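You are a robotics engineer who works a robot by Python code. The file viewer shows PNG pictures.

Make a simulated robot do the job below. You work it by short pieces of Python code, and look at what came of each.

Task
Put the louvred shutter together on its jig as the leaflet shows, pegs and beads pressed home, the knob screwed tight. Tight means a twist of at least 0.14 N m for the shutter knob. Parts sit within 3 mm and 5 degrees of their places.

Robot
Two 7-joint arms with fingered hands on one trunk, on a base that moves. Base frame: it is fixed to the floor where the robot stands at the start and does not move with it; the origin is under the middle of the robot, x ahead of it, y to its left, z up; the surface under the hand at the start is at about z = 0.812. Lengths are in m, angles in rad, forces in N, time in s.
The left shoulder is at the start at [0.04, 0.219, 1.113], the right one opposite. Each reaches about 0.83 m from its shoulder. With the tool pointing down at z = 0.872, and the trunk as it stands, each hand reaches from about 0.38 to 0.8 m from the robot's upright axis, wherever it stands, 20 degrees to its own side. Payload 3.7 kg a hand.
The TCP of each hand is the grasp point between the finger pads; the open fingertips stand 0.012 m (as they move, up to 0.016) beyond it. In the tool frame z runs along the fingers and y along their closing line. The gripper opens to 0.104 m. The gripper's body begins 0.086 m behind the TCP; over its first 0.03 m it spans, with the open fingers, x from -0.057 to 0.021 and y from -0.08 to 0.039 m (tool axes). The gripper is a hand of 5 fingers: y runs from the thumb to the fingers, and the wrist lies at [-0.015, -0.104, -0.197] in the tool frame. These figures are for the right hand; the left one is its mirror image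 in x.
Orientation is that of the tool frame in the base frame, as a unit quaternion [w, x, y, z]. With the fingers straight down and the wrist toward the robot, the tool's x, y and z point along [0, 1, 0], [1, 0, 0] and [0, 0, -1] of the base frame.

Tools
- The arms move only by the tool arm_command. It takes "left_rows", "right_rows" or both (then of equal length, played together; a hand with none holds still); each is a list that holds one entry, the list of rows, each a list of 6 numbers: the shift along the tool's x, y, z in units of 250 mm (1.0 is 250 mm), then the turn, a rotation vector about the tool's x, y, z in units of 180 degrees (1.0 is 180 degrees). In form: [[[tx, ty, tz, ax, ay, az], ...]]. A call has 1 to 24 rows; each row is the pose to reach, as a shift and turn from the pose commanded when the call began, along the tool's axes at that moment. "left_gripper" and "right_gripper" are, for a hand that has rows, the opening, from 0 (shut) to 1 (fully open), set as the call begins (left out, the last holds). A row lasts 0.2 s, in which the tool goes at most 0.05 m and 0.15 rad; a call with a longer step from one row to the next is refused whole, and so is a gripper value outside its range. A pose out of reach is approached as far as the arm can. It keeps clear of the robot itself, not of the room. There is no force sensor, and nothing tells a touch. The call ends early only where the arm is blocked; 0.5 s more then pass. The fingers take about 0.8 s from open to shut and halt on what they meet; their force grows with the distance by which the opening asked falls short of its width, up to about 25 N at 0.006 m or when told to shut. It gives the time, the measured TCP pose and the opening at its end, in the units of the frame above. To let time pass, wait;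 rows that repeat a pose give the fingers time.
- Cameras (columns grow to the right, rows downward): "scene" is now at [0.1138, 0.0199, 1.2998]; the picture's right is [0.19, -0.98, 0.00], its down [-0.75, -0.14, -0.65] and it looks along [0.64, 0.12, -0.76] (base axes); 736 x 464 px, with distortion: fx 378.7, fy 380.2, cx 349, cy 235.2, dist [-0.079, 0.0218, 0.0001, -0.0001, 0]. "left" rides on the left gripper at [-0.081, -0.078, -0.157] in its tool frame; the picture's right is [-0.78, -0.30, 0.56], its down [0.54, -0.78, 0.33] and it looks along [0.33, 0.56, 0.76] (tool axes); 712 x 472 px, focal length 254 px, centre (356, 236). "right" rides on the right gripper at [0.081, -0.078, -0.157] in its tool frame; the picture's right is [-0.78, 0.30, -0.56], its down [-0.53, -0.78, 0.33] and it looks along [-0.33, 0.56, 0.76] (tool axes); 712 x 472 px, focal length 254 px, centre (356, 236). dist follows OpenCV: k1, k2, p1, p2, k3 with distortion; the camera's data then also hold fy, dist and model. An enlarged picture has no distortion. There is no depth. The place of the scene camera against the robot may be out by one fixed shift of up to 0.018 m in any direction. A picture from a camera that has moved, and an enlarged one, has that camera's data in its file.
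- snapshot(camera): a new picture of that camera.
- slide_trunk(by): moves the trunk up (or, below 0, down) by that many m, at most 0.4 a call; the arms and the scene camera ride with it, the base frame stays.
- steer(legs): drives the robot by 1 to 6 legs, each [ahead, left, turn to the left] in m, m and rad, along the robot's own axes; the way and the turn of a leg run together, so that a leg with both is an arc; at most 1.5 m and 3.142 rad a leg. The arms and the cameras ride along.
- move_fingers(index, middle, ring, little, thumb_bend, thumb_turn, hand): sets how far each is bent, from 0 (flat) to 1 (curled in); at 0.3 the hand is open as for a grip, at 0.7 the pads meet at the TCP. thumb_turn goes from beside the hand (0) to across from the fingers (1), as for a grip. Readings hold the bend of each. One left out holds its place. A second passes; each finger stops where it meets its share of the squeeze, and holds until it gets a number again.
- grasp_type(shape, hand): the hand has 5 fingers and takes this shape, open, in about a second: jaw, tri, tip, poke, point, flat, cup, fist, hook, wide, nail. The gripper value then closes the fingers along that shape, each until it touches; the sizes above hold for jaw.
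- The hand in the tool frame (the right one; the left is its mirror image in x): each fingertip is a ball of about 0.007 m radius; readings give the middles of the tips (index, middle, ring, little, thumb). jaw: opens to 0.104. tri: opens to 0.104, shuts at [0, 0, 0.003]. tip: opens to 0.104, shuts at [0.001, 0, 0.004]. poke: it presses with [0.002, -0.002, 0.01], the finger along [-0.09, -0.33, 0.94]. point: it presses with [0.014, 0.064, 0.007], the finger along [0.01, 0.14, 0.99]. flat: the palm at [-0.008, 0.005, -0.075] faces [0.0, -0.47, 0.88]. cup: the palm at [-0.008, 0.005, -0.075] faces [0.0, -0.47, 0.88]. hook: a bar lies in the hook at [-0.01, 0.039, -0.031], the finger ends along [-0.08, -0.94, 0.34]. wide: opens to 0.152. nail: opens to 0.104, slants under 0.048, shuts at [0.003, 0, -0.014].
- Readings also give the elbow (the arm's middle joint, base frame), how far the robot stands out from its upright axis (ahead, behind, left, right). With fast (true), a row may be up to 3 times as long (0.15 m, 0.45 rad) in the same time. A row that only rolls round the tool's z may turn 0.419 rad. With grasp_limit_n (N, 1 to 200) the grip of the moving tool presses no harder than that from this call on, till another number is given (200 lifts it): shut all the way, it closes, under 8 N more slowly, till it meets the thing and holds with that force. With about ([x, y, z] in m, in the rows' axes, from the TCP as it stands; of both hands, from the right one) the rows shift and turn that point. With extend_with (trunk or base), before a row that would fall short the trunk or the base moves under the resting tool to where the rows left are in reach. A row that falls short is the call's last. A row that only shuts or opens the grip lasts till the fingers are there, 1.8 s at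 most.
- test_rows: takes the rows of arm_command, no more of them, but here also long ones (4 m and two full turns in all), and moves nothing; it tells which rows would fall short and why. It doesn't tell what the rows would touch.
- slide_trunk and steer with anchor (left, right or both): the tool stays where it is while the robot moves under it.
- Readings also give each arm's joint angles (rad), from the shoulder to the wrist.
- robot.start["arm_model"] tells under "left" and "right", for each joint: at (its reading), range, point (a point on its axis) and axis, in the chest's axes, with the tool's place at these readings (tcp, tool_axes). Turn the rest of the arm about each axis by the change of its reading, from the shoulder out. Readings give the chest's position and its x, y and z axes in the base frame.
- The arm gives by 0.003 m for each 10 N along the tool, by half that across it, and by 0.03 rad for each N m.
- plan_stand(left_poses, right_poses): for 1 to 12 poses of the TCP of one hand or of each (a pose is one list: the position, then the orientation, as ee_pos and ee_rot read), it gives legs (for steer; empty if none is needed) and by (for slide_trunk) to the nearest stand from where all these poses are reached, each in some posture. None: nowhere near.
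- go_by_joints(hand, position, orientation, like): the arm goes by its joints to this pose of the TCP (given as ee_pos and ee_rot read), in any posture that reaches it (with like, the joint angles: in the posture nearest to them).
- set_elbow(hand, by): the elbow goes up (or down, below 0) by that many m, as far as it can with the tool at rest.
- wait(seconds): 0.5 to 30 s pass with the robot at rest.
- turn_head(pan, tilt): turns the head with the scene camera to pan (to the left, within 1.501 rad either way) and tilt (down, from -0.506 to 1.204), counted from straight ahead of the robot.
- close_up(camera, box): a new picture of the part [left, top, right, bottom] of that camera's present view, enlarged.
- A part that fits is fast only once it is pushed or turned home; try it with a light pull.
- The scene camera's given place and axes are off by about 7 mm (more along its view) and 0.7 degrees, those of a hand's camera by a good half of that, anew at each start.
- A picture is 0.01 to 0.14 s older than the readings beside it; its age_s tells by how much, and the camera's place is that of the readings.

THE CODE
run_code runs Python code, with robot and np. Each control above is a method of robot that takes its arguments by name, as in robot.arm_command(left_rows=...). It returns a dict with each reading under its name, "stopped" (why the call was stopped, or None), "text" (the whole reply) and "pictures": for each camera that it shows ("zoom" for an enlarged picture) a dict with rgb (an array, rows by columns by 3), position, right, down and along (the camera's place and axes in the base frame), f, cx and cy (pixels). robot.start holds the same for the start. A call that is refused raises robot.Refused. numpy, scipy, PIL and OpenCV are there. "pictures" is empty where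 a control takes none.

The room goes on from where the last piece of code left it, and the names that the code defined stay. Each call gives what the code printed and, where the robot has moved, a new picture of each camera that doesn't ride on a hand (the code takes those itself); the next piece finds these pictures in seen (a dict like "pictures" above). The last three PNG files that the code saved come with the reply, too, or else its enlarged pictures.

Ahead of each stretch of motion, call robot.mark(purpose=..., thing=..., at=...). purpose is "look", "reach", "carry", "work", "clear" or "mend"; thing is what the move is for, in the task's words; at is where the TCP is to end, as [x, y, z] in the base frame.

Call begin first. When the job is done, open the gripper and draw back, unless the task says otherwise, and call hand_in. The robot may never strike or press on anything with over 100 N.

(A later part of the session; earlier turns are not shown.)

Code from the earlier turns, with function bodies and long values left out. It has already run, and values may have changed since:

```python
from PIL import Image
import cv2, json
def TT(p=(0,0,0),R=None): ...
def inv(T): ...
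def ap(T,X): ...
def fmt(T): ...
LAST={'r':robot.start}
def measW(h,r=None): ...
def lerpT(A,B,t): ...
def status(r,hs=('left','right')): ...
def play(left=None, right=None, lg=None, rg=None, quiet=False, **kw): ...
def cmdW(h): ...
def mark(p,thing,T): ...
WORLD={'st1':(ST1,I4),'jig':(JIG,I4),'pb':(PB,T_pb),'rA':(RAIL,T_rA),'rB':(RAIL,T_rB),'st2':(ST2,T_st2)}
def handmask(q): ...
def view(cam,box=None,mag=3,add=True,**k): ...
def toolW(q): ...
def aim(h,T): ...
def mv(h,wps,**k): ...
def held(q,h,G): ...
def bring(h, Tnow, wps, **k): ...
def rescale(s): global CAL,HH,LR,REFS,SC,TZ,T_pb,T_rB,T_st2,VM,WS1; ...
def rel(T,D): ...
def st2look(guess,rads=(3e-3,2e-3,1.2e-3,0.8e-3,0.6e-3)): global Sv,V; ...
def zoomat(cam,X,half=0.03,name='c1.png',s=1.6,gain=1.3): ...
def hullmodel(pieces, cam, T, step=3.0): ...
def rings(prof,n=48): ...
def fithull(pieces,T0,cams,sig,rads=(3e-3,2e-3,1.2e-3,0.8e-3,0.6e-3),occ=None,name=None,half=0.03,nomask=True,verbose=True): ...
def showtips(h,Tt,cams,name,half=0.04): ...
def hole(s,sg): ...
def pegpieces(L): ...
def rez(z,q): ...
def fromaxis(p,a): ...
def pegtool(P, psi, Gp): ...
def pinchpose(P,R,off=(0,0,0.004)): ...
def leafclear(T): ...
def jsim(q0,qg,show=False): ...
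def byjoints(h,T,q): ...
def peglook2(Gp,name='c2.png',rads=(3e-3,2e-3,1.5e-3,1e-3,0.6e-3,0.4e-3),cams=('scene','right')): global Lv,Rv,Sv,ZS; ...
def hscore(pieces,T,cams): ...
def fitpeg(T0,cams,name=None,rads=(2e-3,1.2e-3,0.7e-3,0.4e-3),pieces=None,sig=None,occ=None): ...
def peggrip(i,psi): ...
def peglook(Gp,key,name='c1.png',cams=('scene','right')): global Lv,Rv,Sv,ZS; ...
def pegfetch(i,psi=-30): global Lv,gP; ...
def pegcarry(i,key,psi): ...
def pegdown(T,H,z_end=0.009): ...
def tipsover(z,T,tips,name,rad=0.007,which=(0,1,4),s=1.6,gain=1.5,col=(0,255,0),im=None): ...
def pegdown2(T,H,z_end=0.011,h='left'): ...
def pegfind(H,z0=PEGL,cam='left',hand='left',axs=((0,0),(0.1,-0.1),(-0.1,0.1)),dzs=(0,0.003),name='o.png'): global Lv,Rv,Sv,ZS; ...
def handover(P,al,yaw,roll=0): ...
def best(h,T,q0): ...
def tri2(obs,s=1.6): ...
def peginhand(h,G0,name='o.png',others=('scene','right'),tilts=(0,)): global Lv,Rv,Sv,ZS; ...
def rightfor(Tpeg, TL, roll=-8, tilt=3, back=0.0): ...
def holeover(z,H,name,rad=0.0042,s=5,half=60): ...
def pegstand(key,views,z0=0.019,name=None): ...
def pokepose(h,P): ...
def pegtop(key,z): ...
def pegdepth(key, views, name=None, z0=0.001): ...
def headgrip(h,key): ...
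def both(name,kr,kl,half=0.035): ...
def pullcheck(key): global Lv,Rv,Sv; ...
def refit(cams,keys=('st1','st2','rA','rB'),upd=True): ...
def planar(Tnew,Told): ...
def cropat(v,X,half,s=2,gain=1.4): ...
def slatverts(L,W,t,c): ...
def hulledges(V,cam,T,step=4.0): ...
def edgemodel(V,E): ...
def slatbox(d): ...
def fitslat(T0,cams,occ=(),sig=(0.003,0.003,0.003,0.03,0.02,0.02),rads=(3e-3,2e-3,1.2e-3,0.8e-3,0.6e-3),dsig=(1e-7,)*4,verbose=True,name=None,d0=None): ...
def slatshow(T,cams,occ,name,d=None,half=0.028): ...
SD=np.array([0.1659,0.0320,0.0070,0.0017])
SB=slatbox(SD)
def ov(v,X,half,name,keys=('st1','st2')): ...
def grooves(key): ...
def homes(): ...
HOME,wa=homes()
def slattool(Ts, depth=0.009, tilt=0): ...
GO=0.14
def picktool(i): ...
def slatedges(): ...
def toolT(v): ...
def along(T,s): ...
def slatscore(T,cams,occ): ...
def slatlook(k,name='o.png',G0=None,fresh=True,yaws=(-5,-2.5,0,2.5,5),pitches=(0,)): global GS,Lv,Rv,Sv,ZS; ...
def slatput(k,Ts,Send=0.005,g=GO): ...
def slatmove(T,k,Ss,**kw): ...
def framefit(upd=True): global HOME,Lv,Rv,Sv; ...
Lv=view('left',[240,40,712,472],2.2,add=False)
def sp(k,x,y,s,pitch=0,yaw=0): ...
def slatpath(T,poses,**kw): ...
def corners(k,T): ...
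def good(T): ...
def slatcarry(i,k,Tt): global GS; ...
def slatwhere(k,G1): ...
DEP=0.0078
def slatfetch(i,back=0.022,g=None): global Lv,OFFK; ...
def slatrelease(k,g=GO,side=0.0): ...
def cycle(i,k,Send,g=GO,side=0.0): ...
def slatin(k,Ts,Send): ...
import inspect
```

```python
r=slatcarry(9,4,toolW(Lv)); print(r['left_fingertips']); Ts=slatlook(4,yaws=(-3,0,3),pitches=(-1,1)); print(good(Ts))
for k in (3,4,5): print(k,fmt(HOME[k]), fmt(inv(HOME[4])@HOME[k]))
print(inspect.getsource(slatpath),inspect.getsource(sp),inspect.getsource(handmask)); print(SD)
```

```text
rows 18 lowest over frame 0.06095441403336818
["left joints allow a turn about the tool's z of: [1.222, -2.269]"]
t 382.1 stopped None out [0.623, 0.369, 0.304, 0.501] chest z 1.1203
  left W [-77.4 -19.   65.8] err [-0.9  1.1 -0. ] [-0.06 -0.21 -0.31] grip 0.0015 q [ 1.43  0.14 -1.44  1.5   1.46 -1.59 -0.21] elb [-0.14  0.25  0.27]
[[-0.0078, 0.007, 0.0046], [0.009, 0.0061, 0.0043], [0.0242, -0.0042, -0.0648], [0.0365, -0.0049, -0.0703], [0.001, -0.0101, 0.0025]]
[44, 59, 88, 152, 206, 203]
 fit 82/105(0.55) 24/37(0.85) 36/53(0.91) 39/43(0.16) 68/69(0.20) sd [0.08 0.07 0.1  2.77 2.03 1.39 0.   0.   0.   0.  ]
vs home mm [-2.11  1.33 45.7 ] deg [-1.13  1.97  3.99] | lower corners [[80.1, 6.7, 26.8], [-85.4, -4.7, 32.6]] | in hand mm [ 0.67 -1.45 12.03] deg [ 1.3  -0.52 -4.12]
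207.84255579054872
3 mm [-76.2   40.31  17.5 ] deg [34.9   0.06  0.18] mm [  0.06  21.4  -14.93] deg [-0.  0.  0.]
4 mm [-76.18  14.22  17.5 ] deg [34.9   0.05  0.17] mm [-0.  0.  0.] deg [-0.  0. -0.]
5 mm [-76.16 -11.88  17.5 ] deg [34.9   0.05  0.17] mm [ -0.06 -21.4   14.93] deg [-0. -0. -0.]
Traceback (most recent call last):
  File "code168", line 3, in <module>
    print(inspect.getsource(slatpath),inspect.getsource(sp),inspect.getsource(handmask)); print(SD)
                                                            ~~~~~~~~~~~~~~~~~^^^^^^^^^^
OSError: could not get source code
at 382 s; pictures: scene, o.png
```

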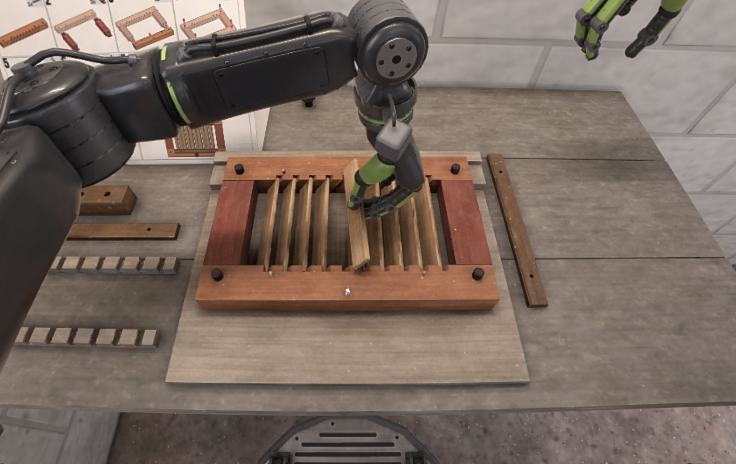

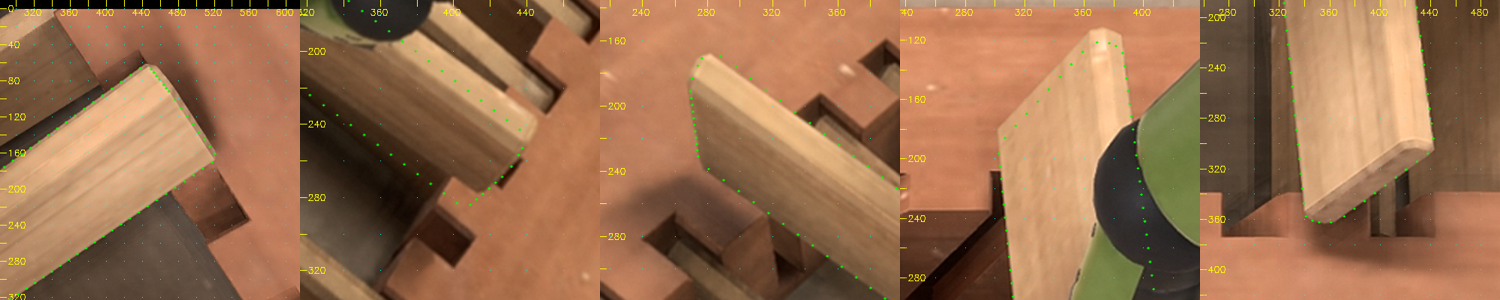

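```python
Ts=slatlook(4,yaws=(-1,0,1),pitches=(-4,-2.5,-1.2),fresh=False); print(good(Ts))
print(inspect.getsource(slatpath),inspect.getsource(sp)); print(SD)
```

```text
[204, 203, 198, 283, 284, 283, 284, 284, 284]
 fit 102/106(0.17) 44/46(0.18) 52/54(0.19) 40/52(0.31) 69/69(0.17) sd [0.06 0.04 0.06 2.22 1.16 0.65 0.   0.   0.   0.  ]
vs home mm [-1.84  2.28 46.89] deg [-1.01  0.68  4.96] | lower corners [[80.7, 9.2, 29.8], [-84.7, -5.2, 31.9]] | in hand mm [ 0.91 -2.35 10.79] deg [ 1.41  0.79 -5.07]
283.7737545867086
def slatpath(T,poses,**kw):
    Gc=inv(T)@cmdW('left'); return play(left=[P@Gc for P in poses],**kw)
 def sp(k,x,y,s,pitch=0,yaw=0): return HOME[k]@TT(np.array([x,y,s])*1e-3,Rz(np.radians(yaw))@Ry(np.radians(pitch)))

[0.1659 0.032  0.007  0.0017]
at 382 s; pictures: o.png
```

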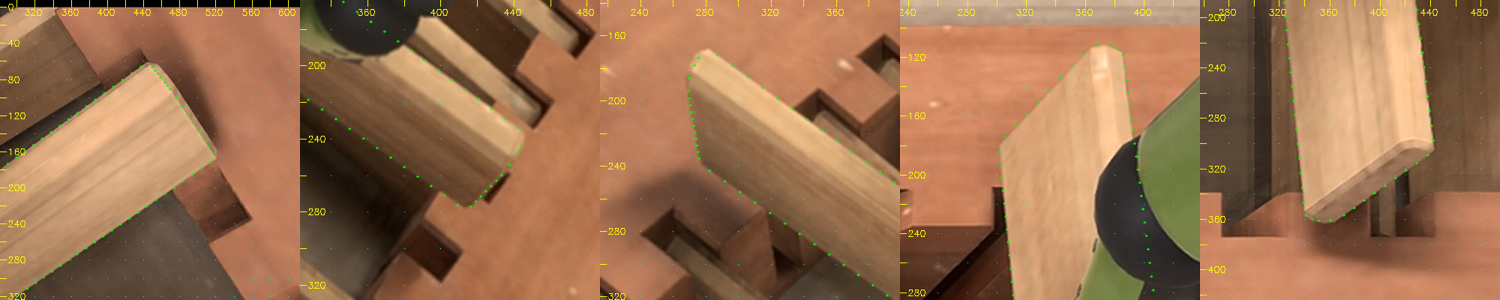

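```python
Ts=slatin(4,Ts,25); print(good(Ts))
```

```text
[256]
 fit 105/106(0.15) 33/34(0.07) 44/51(0.07) 31/39(0.28) 59/67(0.37) sd [0.06 0.04 0.07 2.27 1.35 0.73 0.   0.   0.   0.  ]
vs home mm [ 2.53 -0.39 35.  ] deg [-0.12  4.93 -0.19] | lower corners [[83.8, -0.7, 11.9], [-81.5, -0.1, 26.2]] | in hand mm [ 0.65 -2.46 10.66] deg [ 1.14 -0.44 -4.58]
["left joints allow a turn about the tool's z of: [1.222, -2.443]"]
t 384.4 stopped None out [0.623, 0.367, 0.305, 0.501] chest z 1.1218
  left W [-74.9  -8.7  45.6] err [-0.9  0.5 -0.6] [ 0.09  0.25 -0.13] grip 0.0017 q [ 1.4   0.15 -1.48  1.47  1.46 -1.58 -0.32] elb [-0.15  0.25  0.26]
[221]
 fit 86/92(0.16) 32/37(0.27) 40/45(0.18) 28/39(0.35) 55/57(0.30) sd [0.11 0.05 0.08 2.39 1.54 0.78 0.   0.   0.   0.  ]
vs home mm [ 1.02 -0.09 25.18] deg [-0.5   3.91 -0.05] | lower corners [[82.7, -0.3, 3.6], [-82.9, -0.1, 14.9]] | in hand mm [ 0.28 -2.27 10.54] deg [ 0.48 -3.76 -4.99]
Traceback (most recent call last):
  File "code170", line 1, in <module>
    Ts=slatin(4,Ts,25); print(good(Ts))
  File "code164", line 16, in slatin
    c=corners(k,Ts); assert good(Ts)>130 and abs(c[0,2]-c[1,2])<13 and c[:,2].max()<13.5 and np.abs(c[:,1]).max()<2,'not in'
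                            ^^^^^^^^^^^^^^^^^^^^^^^^^^^^^^^^^^^^^^^^^^^^^^^^^^^^^^^^^^^^^^^^^^^^^^^^^^^^^^^^^^^^^^^
AssertionError: not in
at 384 s; pictures: scene, c1.png, c2.png
```

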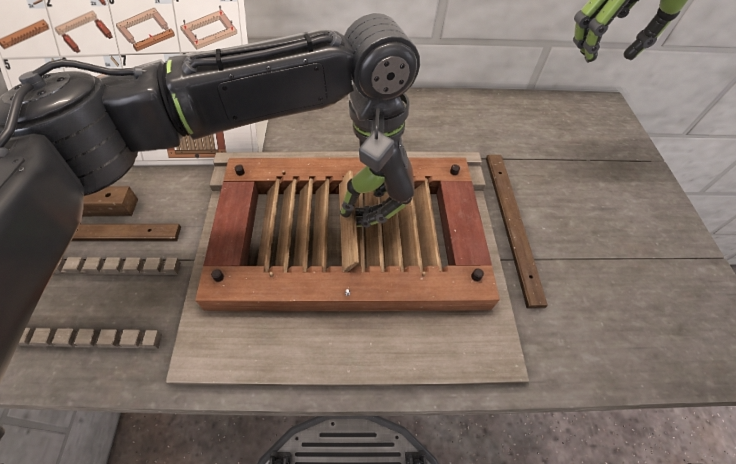

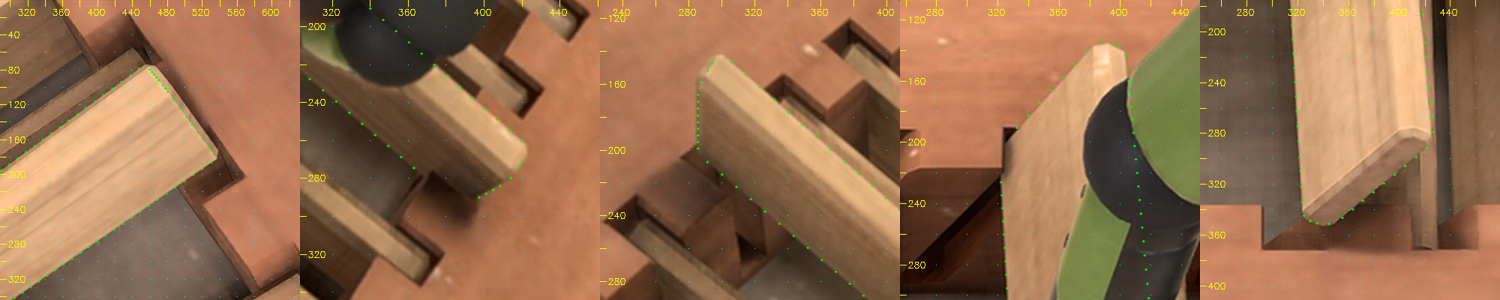

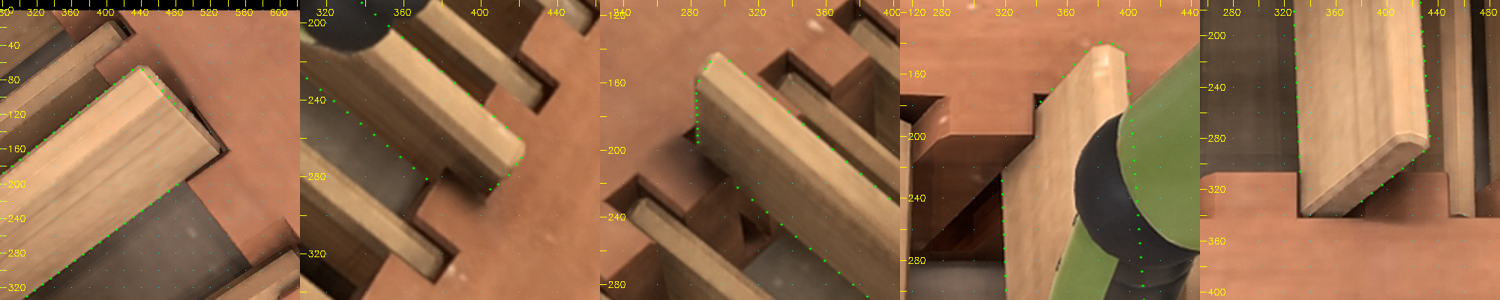

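```python
mark('work','slat',along(HOME[4],0.0245)@inv(GS))
r=slatpath(Ts,[sp(4,0.5,0,24.8,1.7),sp(4,0.0,0,24.4,-0.5)]); Ts=slatlook(4,yaws=(0,),pitches=(0,3),name='c2.png'); print(good(Ts))
z=zoomat('scene',ap(Ts,[0,-0.01,0.01]),0.05,'z1.png',gain=1.4); z=zoomat('left',ap(Ts,[0,-0.01,0.01]),0.04,'z2.png',gain=1.6)
```

```text
["left joints allow a turn about the tool's z of: [1.222, -2.443]"]
t 385.3 stopped None out [0.622, 0.369, 0.306, 0.501] chest z 1.1228
  left W [-72.9  -8.1  39.6] err [-0.5 -9.8 13.2] [-1.75 -0.66 -0.27] grip 0.0025 q [ 1.38  0.16 -1.48  1.45  1.47 -1.57 -0.43] elb [-0.15  0.25  0.25]
[150, 145]
 fit 66/93(0.28) 10/20(1.17) 17/29(1.03) 25/26(0.22) 55/57(0.25) sd [0.16 0.09 0.15 3.01 2.53 1.4  0.   0.   0.   0.  ]
vs home mm [ 0.33 -1.99 16.65] deg [-2.48  6.77 -2.09] | lower corners [[80.8, -5.9, -8.9], [-83.9, 0.6, 10.5]] | in hand mm [-2.07 -2.95 12.83] deg [-1.19 -8.44 -7.57]
150.73554616611477
at 385 s; pictures: scene, c2.png, z1.png, z2.png
```

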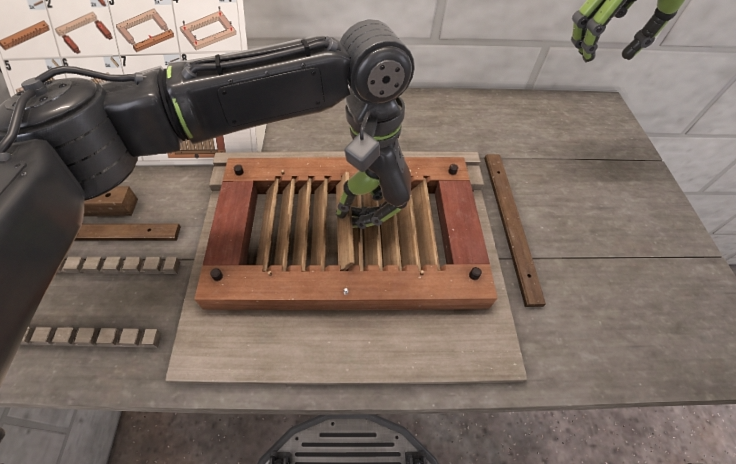

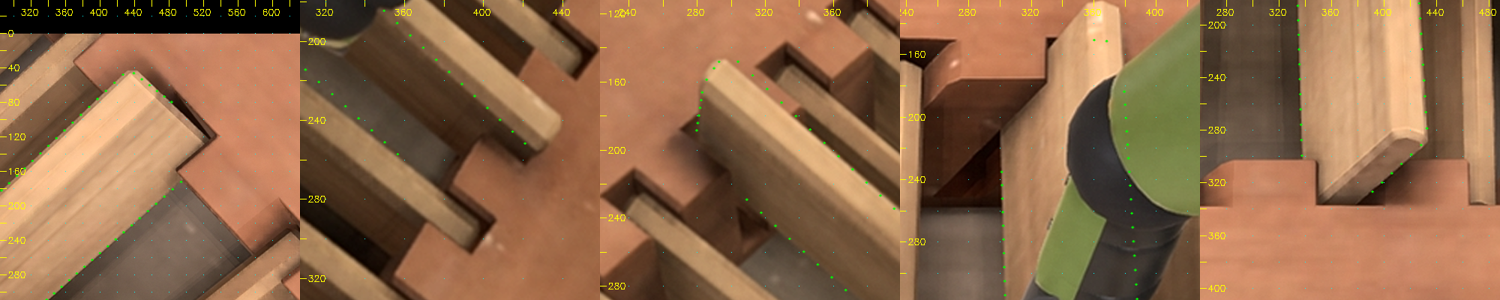

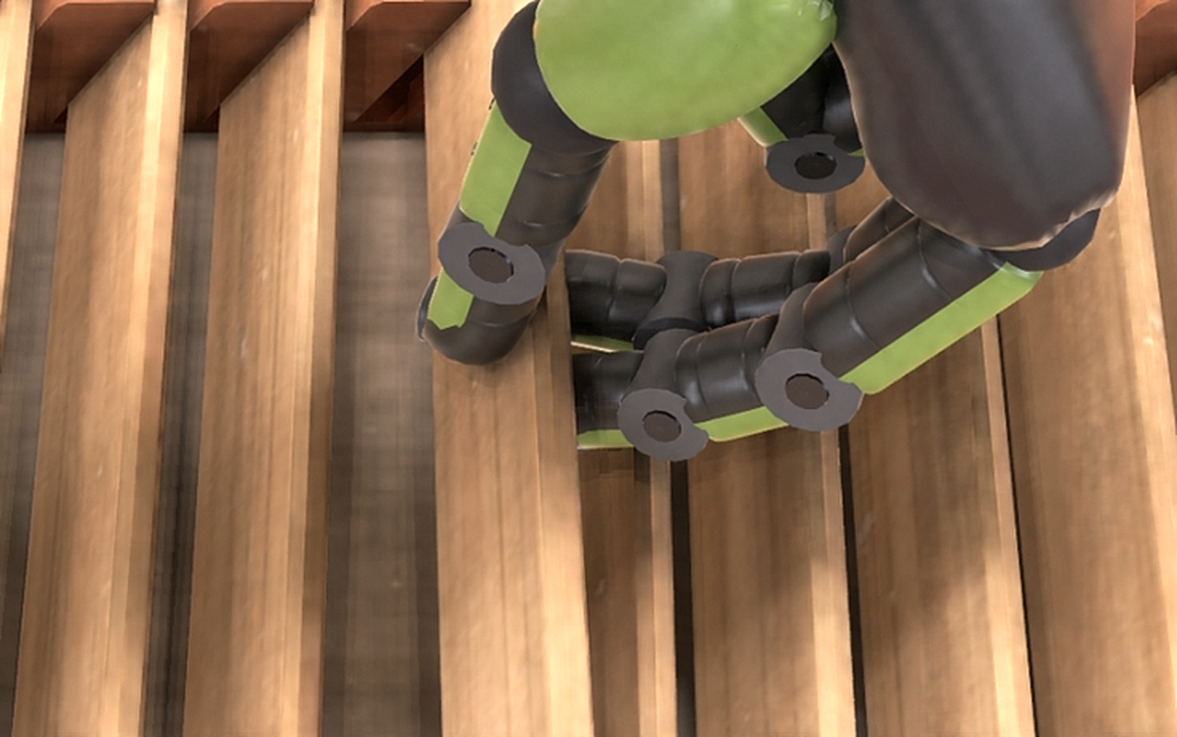

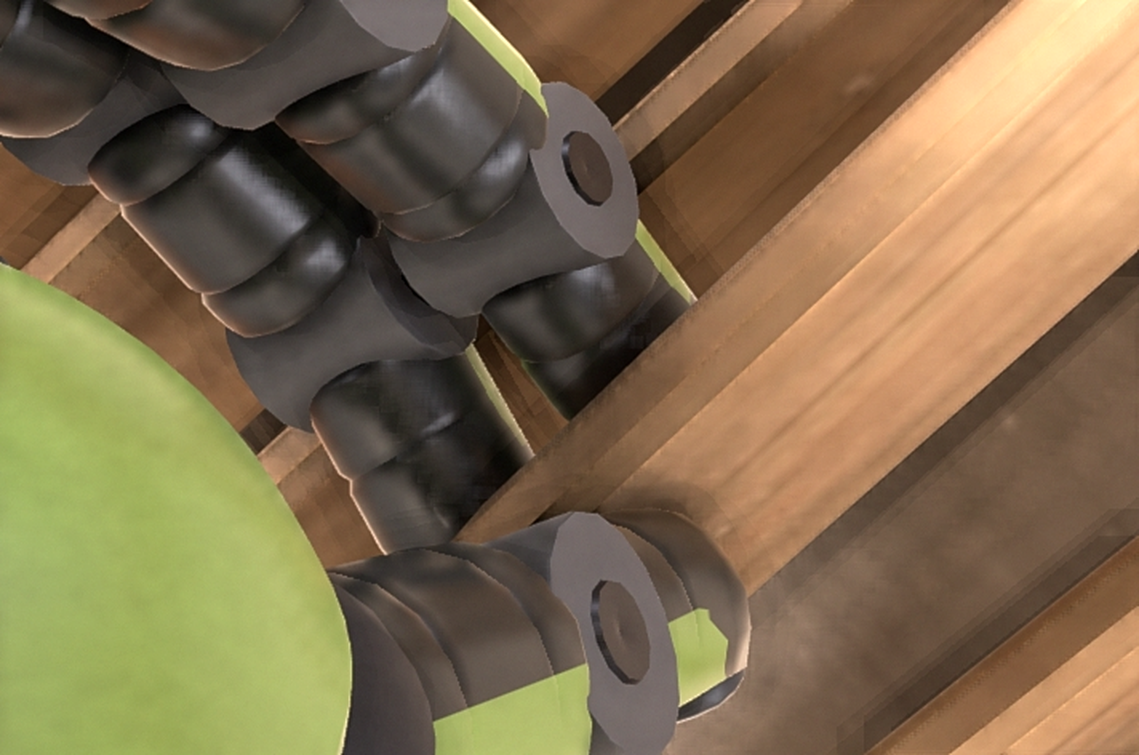

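```python
from scipy.spatial.transform import Rotation as Rot
Told=HOME[4]@TT(np.array([-1.84,2.28,46.89])*1e-3,Rot.from_rotvec(np.radians([-1.01,0.68,4.96])).as_matrix())
Cn=cmdW('left'); Cp=Told@inv(sp(4,0.0,0,24.4,-0.5))@Cn; print('prev cmd',fmt(Cp),'now',fmt(Cn),'meas',fmt(measW('left')))
assert np.abs(Cp[:3,3]-np.array([-0.074,-0.0092,0.0462])).max()<0.002
Tprev=sp(4,1.02,-0.09,25.18,3.91); Cr=sp(4,0.6,0,22.5,2.7)@inv(Tprev)@Cp
mark('mend','slat',Cr); r=play(left=[lerpT(Cn,Cr,0.6),Cr]); print(r['left_fingertips'])
framefit(); GS=inv(toolW(Lv))@sp(4,0.3,0,22,2); Ts=slatlook(4,yaws=(0,),pitches=(-3,-1.5,0,1.5,3),name='c2.png'); print(good(Ts))
```

```text
prev cmd mm [-73.98  -9.19  46.24] deg [-146.26    5.75    2.09] now mm [-72.42   1.69  26.39] deg [-144.84   12.45    2.69] meas mm [-72.94  -8.06  39.64] deg [-146.53   12.65    1.56]
["left joints allow a turn about the tool's z of: [1.222, -2.443]"]
t 386.1 stopped None out [0.623, 0.367, 0.309, 0.502] chest z 1.1227
  left W [-73.8  -6.1  44. ] err [ 0.9  1.5 -0.1] [-0.25  0.02 -0.05] grip 0.0013 q [ 1.4   0.16 -1.48  1.5   1.44 -1.57 -0.32] elb [-0.15  0.25  0.25]
[[-0.0081, 0.0083, 0.0041], [0.0091, 0.0056, 0.0036], [0.0242, -0.0042, -0.0648], [0.0365, -0.0049, -0.0703], [-0.001, -0.0096, 0.0031]]
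frame moved [-0.07  0.29] -0.008
mm [-0.9   0.95  0.74] deg [ 0.   -0.2   0.07]
[222, 222, 222, 222, 222]
 fit 88/91(0.13) 31/37(0.32) 40/43(0.19) 30/35(0.28) 48/55(0.23) sd [0.11 0.04 0.08 2.32 1.48 0.74 0.   0.   0.   0.  ]
vs home mm [ 0.74  0.2  21.21] deg [-2.27  4.45 -0.05] | lower corners [[82.2, -0.6, -1.2], [-83.3, -0.2, 11.7]] | in hand mm [-0.8  -2.24 10.98] deg [-1.04 -5.57 -4.85]
222.17405326477245
at 386 s; pictures: scene, c2.png
```

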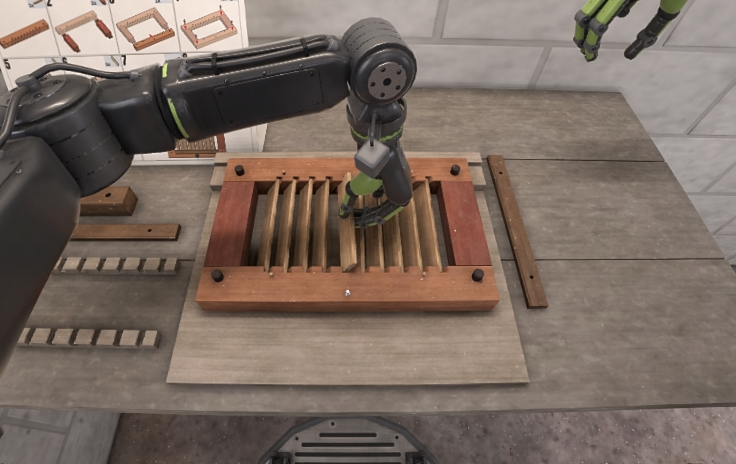

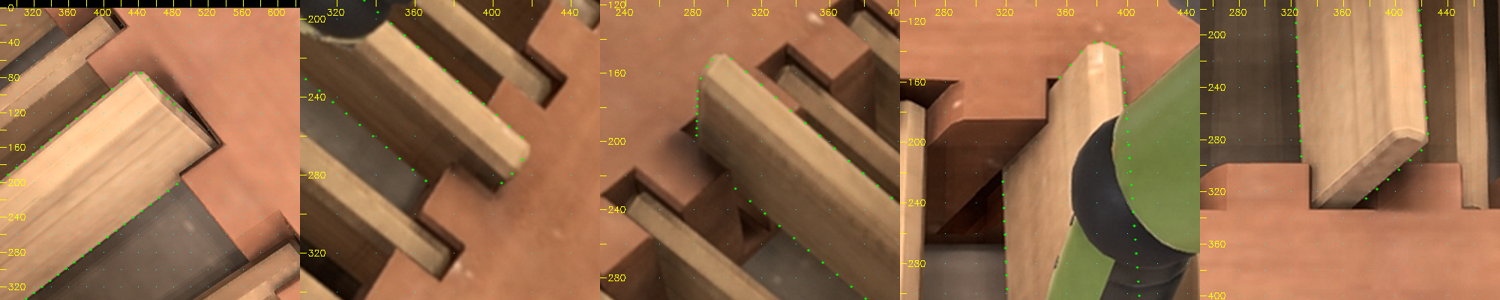

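```python
print({k:v for k,v in r.items() if 'left' in k and k not in('left_fingertips',)})
print([l for l in r['text'].split('\n') if 'bend' in l.lower()][:4])
```

```text
{'left_ee_pos': [0.5607, -0.0008, 0.8568], 'left_ee_rot': [-0.285, 0.955, 0.073, -0.038], 'left_grip_width': 0.0013, 'left_shape': 'tri', 'left_bend': [0.7, 0.7, 1.0, 1.0, 0.69, 1.0], 'left_joint angles': [1.395, 0.162, -1.48, 1.501, 1.438, -1.567, -0.321], 'left_elbow': [0.4268, 0.2296, 1.0678], "left joints allow a turn about the tool's z of": [1.222, -2.443], 'trunk travel left (down, up)': [-0.358, 0.113]}
['left_bend: [0.7, 0.7, 1.0, 1.0, 0.69, 1.0]', 'right_bend: [0.54, 0.54, 0.95, 0.96, 0.53, 1.0]']
at 386 s; pictures: none, as the robot has not moved
```

```python
mark('clear','slat',cmdW('left'))
r=robot.move_fingers(thumb_bend=0.62,hand='left'); LAST['r']=r; print(r['left_fingertips'],r['left_bend'])
Ts=slatwhere(4,GS); print(good(Ts))
```

```text
[[-0.0078, 0.0078, 0.0038], [0.0091, 0.0056, 0.0036], [0.0242, -0.0042, -0.0648], [0.0365, -0.0049, -0.0703], [-0.0005, -0.0195, 0.0026]] [0.69, 0.7, 1.0, 1.0, 0.62, 1.0]
[70]
 fit 14/24(1.07) 18/25(0.63) 19/28(0.67) 28/33(0.18) 29/34(0.26) sd [0.26 0.07 0.15 5.11 3.   1.39 0.   0.   0.   0.  ]
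vs home mm [-1.78  1.69  0.08] deg [ 1.28  0.37 -0.49] | lower corners [[81.1, 1.3, -16.5], [-84.9, 2.8, -15.4]] | in hand mm [-2.49 -4.66 33.27] deg [ 2.48 -1.56 -4.34]
[226]
 fit 92/94(0.13) 33/37(0.33) 42/45(0.18) 30/42(0.31) 47/48(0.13) sd [0.1  0.04 0.08 2.26 1.57 0.76 0.   0.   0.   0.  ]
vs home mm [ 0.87  0.25 21.18] deg [-2.21  4.49 -0.05] | lower corners [[82.4, -0.6, -1.3], [-83.1, -0.2, 11.7]] | in hand mm [ 0.72 -3.01 12.26] deg [-1.18 -5.53 -4.86]
225.82753739657375
at 387 s; pictures: scene, o.png
```

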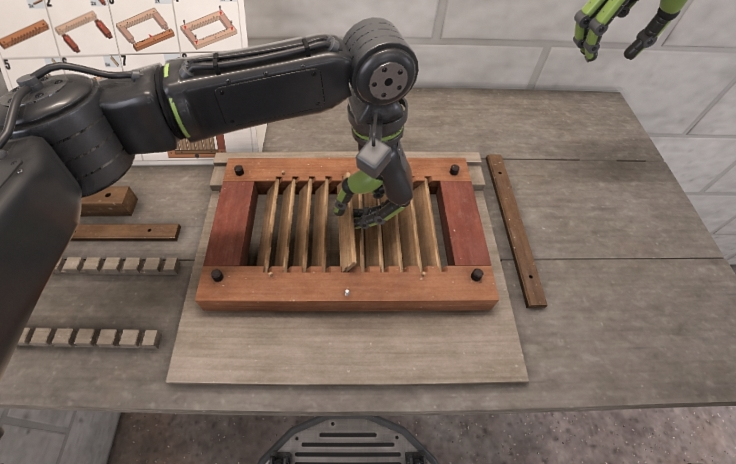

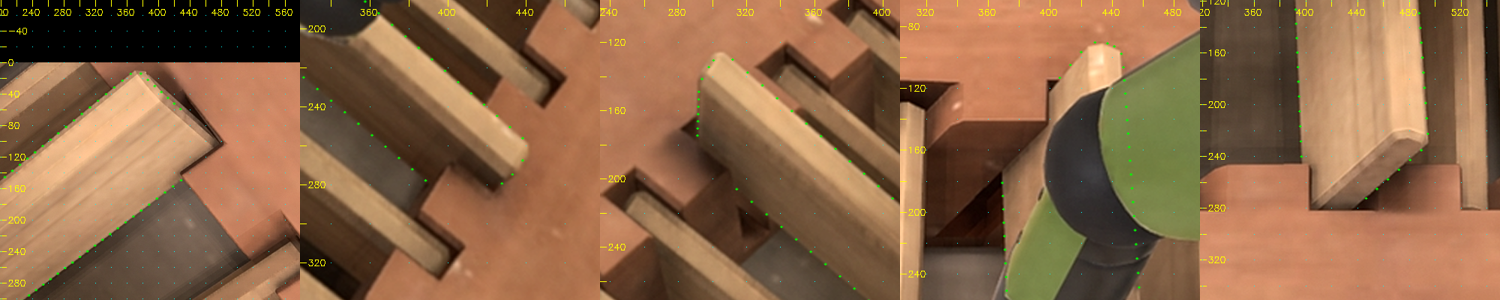

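```python
C=cmdW('left'); E=C@TT([0,0.004,-0.019]); mark('clear','slat',E)
r=play(left=[C@TT([0,0.0025,-0.004]),C@TT([0,0.004,-0.012]),E]); print(r['left_fingertips'])
Ts=slatwhere(4,GS); print(good(Ts))
```

```text
["left joints allow a turn about the tool's z of: [1.222, -2.269]"]
t 387.9 stopped None out [0.623, 0.367, 0.296, 0.501] chest z 1.123
  left W [-75.4 -19.3  58. ] err [-0.1  2.1  0.3] [0.13 0.12 0.23] grip 0.0133 q [ 1.42  0.12 -1.46  1.47  1.46 -1.6  -0.31] elb [-0.14  0.24  0.27]
[[-0.0078, 0.0078, 0.0038], [0.009, 0.0065, 0.0041], [0.0242, -0.0042, -0.0648], [0.0365, -0.0049, -0.0703], [-0.0009, -0.0196, 0.0031]]
[229]
 fit 86/86(0.12) 42/46(0.23) 37/39(0.33) 41/47(0.22) 46/46(0.23) sd [2.   0.04 0.09 2.27 1.91 0.88 0.   0.   0.   0.  ]
vs home mm [-0.78 -0.27 -0.4 ] deg [ 1.03 -0.05 -0.04] | lower corners [[82.2, -0.1, -16.3], [-83.8, 0.1, -16.5]] | in hand mm [-1.96 -5.31 52.19] deg [ 2.14 -1.09 -4.77]
229.5629642617724
at 388 s; pictures: scene, o.png
```

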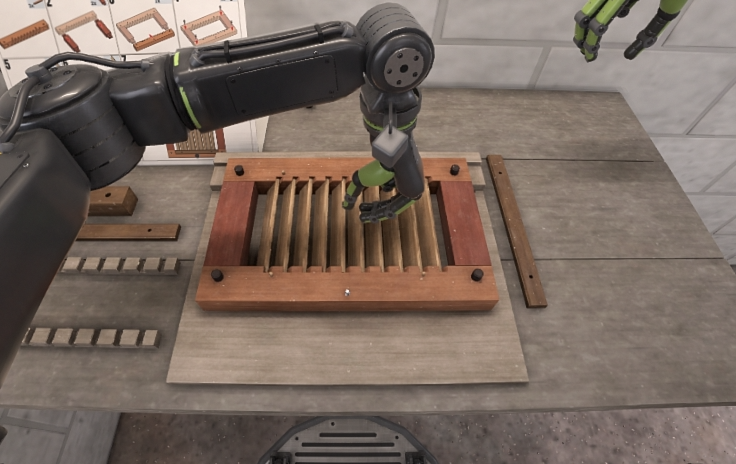

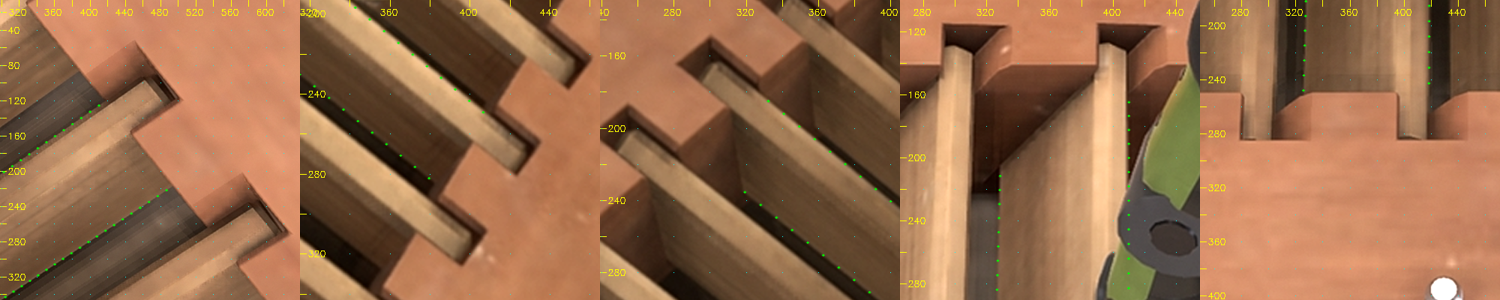

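```python
WORLD['h4']=(SB,HOME[4])
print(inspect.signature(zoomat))
z=zoomat('right',[-0.075,0.06,0.03],0.10,'a1.png',gain=1.3); z=zoomat('right',[-0.075,-0.07,0.03],0.10,'a2.png',gain=1.3)
import os; print(sorted(os.listdir('.'))[:200])
```

```text
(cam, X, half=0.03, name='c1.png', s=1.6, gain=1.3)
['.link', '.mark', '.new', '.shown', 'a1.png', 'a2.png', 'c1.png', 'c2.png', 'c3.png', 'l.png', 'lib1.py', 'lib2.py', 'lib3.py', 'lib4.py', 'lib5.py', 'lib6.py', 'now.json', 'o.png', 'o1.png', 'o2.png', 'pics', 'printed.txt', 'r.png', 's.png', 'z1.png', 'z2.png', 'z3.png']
at 388 s; pictures: a1.png, a2.png
```

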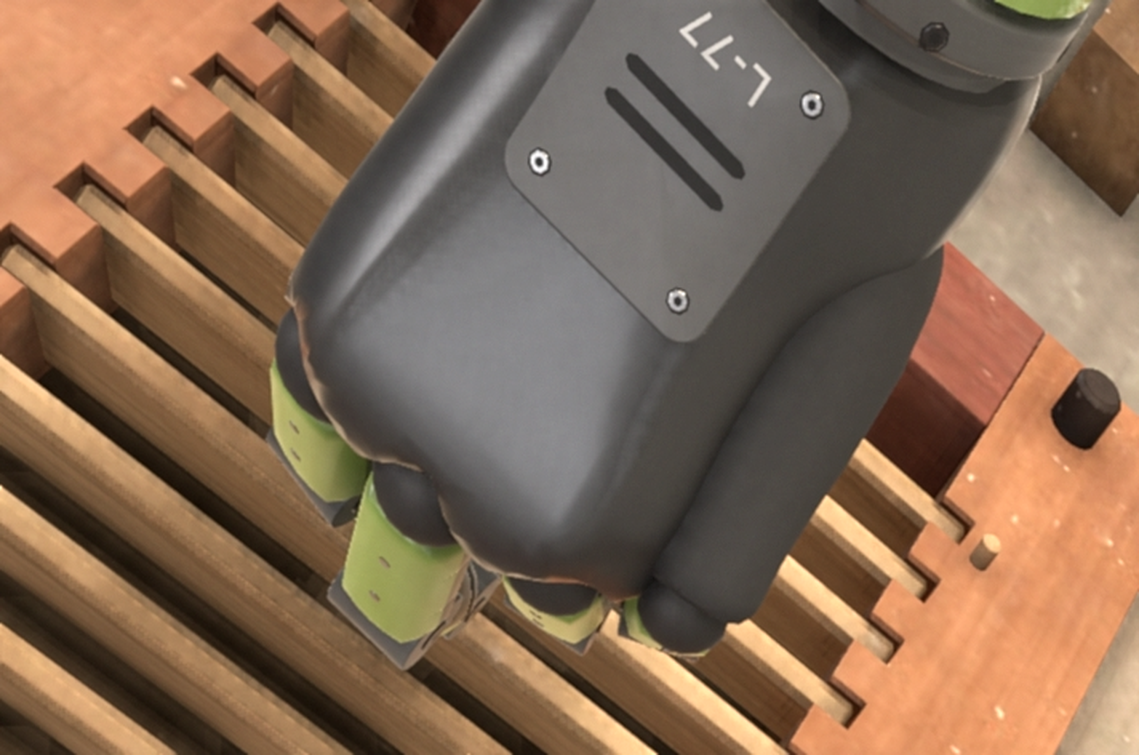

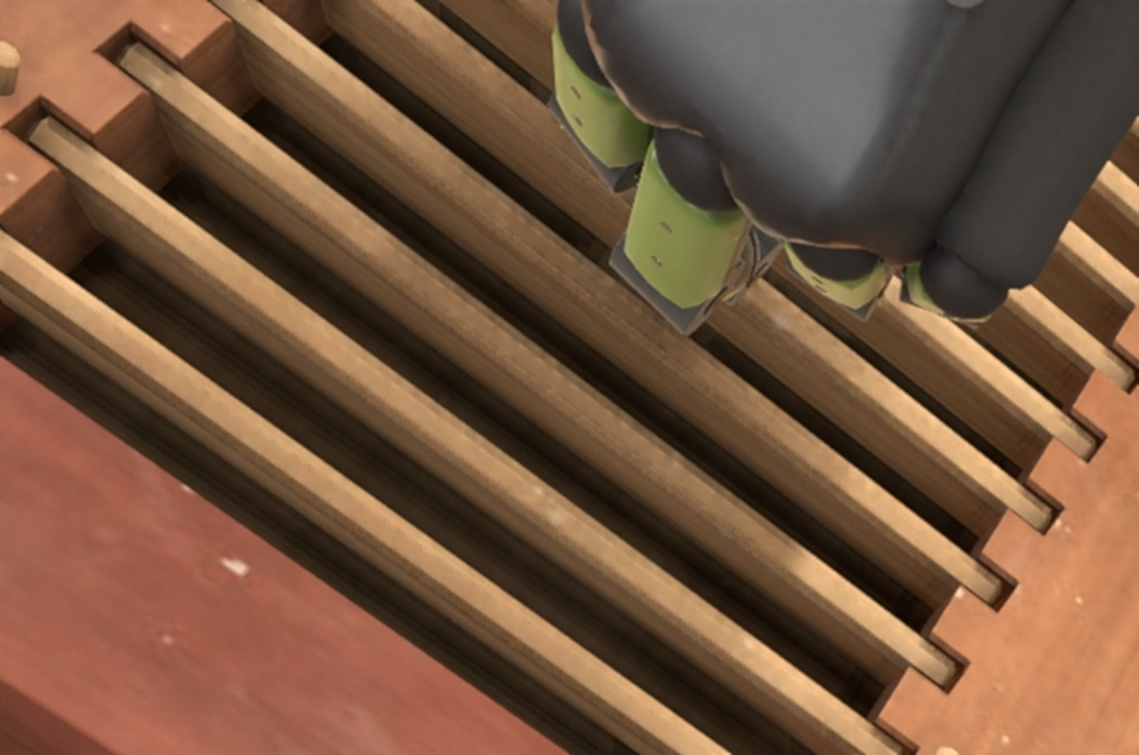

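```python
fs=sorted(os.listdir('pics')); print(len(fs),fs[:40])
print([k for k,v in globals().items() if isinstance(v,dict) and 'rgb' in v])
```

```text
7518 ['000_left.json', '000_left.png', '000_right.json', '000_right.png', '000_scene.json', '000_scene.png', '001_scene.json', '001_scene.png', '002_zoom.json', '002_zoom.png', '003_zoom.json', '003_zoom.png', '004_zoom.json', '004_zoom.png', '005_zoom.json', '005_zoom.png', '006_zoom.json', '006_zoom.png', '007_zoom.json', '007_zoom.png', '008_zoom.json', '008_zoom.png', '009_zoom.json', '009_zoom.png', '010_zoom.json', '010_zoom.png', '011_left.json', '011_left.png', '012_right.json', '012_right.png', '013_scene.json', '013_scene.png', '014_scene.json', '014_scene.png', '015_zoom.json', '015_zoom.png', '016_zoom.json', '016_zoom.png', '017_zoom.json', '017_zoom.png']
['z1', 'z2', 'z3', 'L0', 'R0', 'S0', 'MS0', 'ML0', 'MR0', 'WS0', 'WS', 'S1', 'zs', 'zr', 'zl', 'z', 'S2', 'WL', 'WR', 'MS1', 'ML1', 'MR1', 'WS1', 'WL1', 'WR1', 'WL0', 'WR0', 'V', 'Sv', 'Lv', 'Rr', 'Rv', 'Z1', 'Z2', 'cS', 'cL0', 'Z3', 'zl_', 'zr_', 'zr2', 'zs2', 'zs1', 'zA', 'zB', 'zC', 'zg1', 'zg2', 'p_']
at 388 s; pictures: none, as the robot has not moved
```

```python
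import json
print(open('pics/015_zoom.json').read()[:600])
ims=[]
for n in list(range(2,11))+list(range(15,30)):
    f='pics/%03d_zoom.png'%n
    if os.path.exists(f):
        im=Image.open(f).convert('RGB').resize((300,195)); a=np.array(im); cv2.putText(a,str(n),(5,20),0,0.7,(255,255,0),2); ims.append(a)
while len(ims)%5: ims.append(np.zeros_like(ims[0]))
Image.fromarray(np.vstack([np.hstack(ims[i:i+5]) for i in range(0,len(ims),5)])).save('a1.png')
```

```text
{"position": [0.1138, 0.0199, 1.2998], "right": [0.1881, -0.9822, 0.0015], "down": [-0.7491, -0.1444, -0.6465], "along": [0.6352, 0.1205, -0.7629], "f": 1687.0, "cx": 1657.1, "cy": 738.9, "age_s": 0.04}
at 388 s; pictures: a1.png
```

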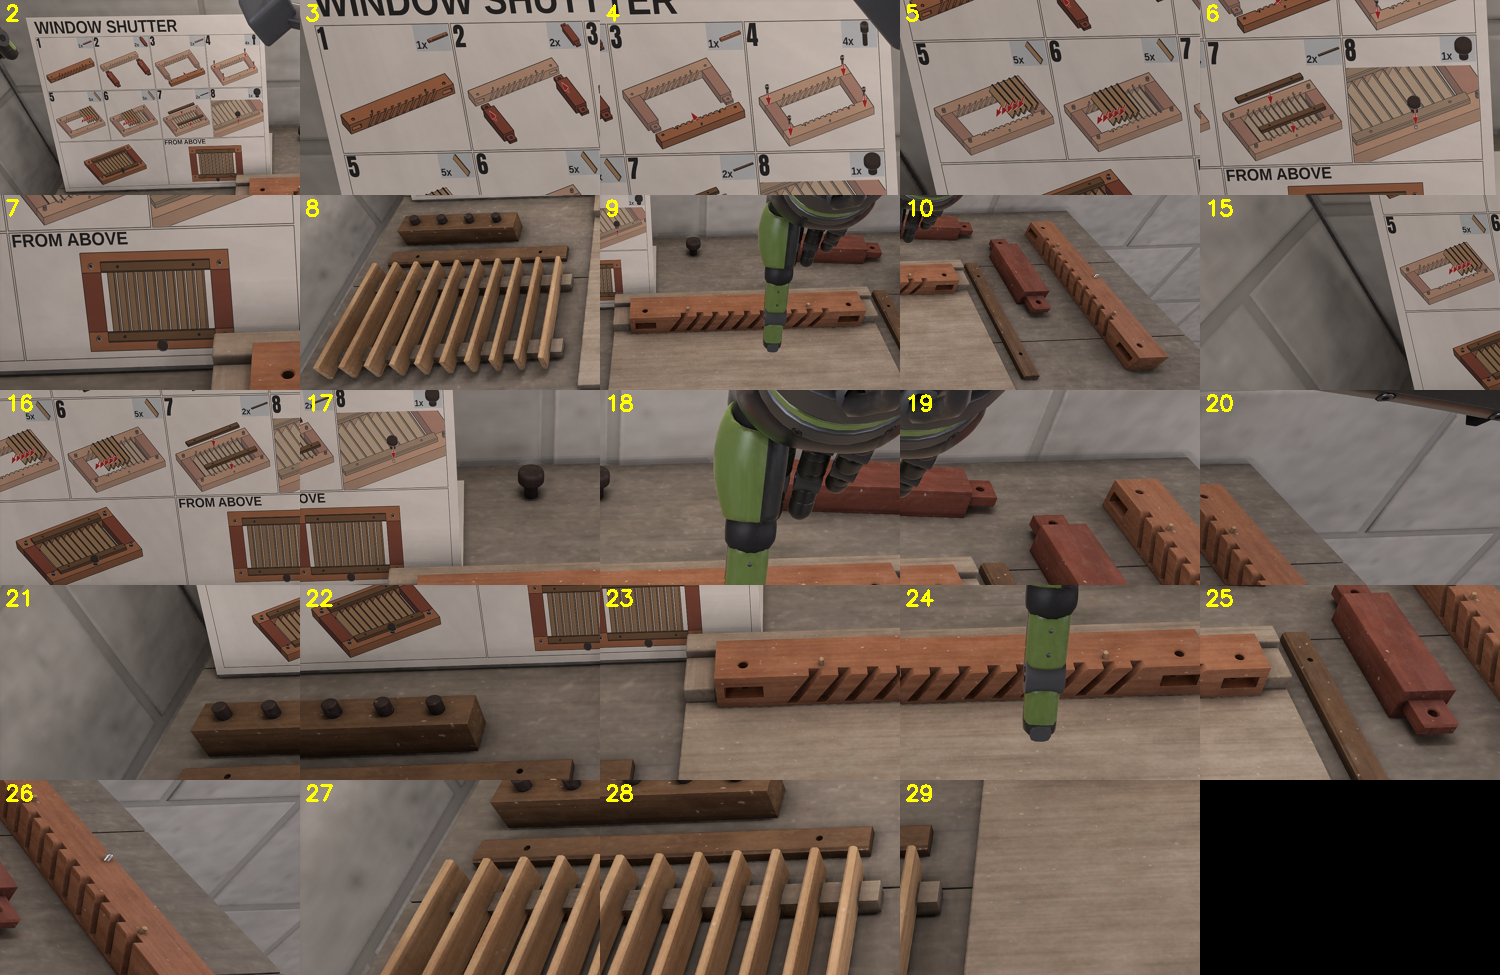

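```python
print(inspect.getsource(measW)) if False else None
rr=LAST['r']; q=rr['left_ee_rot']; TB=TT(rr['left_ee_pos'],Rot.from_quat([q[1],q[2],q[3],q[0]]).as_matrix()); W2B=TB@inv(measW('left')); print(fmt(W2B))
cams={}
for f in fs:
    if f.endswith('.json'):
        try: cams[f[:-5]]=json.load(open('pics/'+f))
        except Exception as e: pass
def leafpt(v,z): return np.array([0.078+0.617*(z+0.008),v,z])
def pj(c,X):
    d=X-np.array(c['position']); zc=d@np.array(c['along']); return np.array([c['cx']+c['f']*(d@np.array(c['right']))/zc,c['cy']+c['f']*(d@np.array(c['down']))/zc]),zc
S=view('scene',[150,130,560,390],2.5,add=False,verbose=False)
for nm,X in (('above',leafpt(0.262,0.035)),('p7',leafpt(0.315,0.115)),('p8',leafpt(0.21,0.115)),('fin',leafpt(0.46,0.035))):
    XB=ap(W2B,X); res=[]
    for n,c in cams.items():
        if 'f' not in c: continue
        p,zc=pj(c,XB)
        if zc>0 and 100<p[0]<620 and 60<p[1]<410:
            nrm=W2B[:3,:3]@np.array([-0.851,0,0.525]); d=np.array(c['position'])-XB; d/=np.linalg.norm(d); res.append((round(c['f']/zc*np.sqrt(max(d@nrm,0))),n,p.round().tolist()))
    print(nm,sorted(res,reverse=True)[:12])
```

```text
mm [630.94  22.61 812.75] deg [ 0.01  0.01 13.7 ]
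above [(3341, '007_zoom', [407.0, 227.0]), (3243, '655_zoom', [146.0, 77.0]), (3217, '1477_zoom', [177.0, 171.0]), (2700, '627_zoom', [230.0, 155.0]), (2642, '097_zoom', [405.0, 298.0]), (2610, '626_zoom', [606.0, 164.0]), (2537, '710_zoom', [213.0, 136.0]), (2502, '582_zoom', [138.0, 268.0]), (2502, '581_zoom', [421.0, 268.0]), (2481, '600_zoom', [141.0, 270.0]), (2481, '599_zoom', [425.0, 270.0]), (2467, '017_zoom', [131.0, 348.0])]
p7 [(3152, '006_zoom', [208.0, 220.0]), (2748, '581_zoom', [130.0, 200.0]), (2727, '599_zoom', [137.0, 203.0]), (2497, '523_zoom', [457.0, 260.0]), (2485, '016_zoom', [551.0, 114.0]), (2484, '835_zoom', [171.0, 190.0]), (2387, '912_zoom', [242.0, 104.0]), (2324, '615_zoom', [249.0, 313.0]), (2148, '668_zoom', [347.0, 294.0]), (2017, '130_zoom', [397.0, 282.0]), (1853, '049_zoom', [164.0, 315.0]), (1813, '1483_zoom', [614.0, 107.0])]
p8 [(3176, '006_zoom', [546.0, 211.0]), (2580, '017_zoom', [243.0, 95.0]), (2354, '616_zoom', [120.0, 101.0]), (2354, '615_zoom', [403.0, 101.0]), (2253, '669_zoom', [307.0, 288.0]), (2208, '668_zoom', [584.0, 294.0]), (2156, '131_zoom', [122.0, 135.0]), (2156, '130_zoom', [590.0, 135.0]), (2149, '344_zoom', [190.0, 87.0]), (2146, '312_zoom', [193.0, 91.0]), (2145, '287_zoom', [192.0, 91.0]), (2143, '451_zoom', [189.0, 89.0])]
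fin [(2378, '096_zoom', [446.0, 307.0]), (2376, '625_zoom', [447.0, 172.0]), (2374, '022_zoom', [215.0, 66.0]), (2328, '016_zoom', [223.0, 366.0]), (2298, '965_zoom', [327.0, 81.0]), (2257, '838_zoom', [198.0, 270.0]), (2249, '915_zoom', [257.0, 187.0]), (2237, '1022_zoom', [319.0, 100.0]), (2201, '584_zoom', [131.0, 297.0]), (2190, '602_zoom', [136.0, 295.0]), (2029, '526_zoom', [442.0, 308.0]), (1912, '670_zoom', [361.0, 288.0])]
at 388 s; pictures: 3989_zoom.png, 3990_zoom.png, 3991_zoom.png
```

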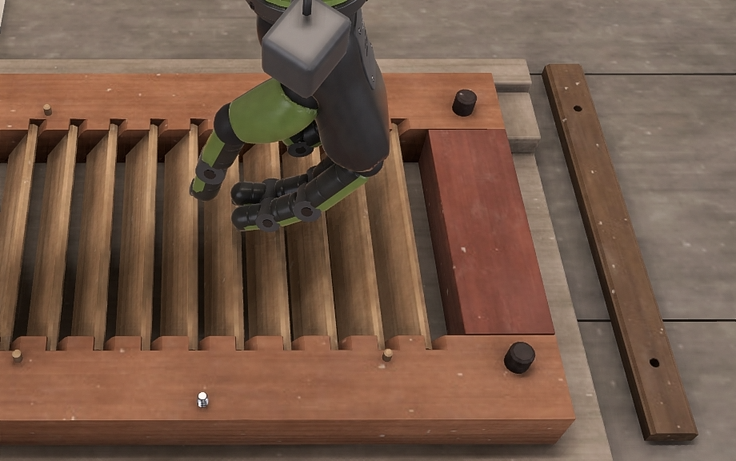

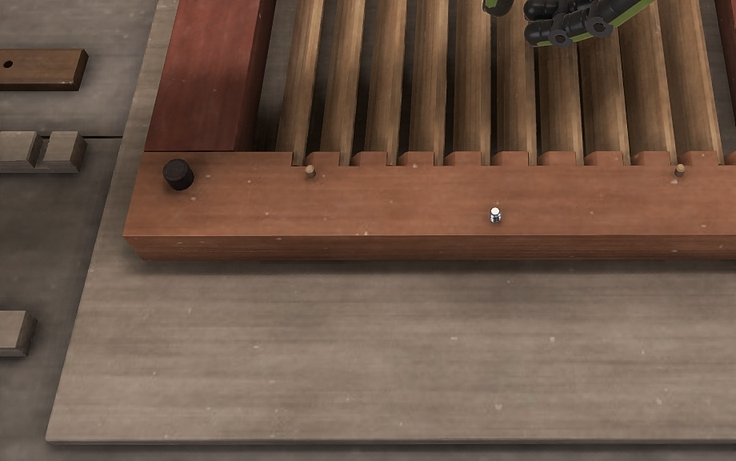

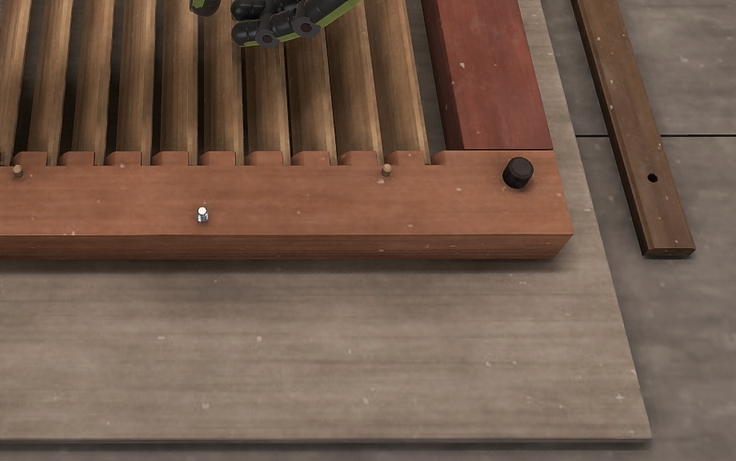

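```python
def big(n,box,s,name,gain=1.5,gam=0.8):
    im=Image.open('pics/%s.png'%n).convert('RGB').crop(box); im=im.resize((int(im.width*s),int(im.height*s)),Image.BICUBIC); a=(np.clip(np.array(im)/255*gain,0,1)**gam*255).astype(np.uint8); Image.fromarray(a).save(name)
big('006_zoom',(20,60,720,400),2.1,'a1.png'); big('007_zoom',(170,110,610,400),3.2,'a2.png'); big('016_zoom',(20,250,400,461),3.6,'a3.png')
```

```text
at 388 s; pictures: a1.png, a2.png, a3.png
```

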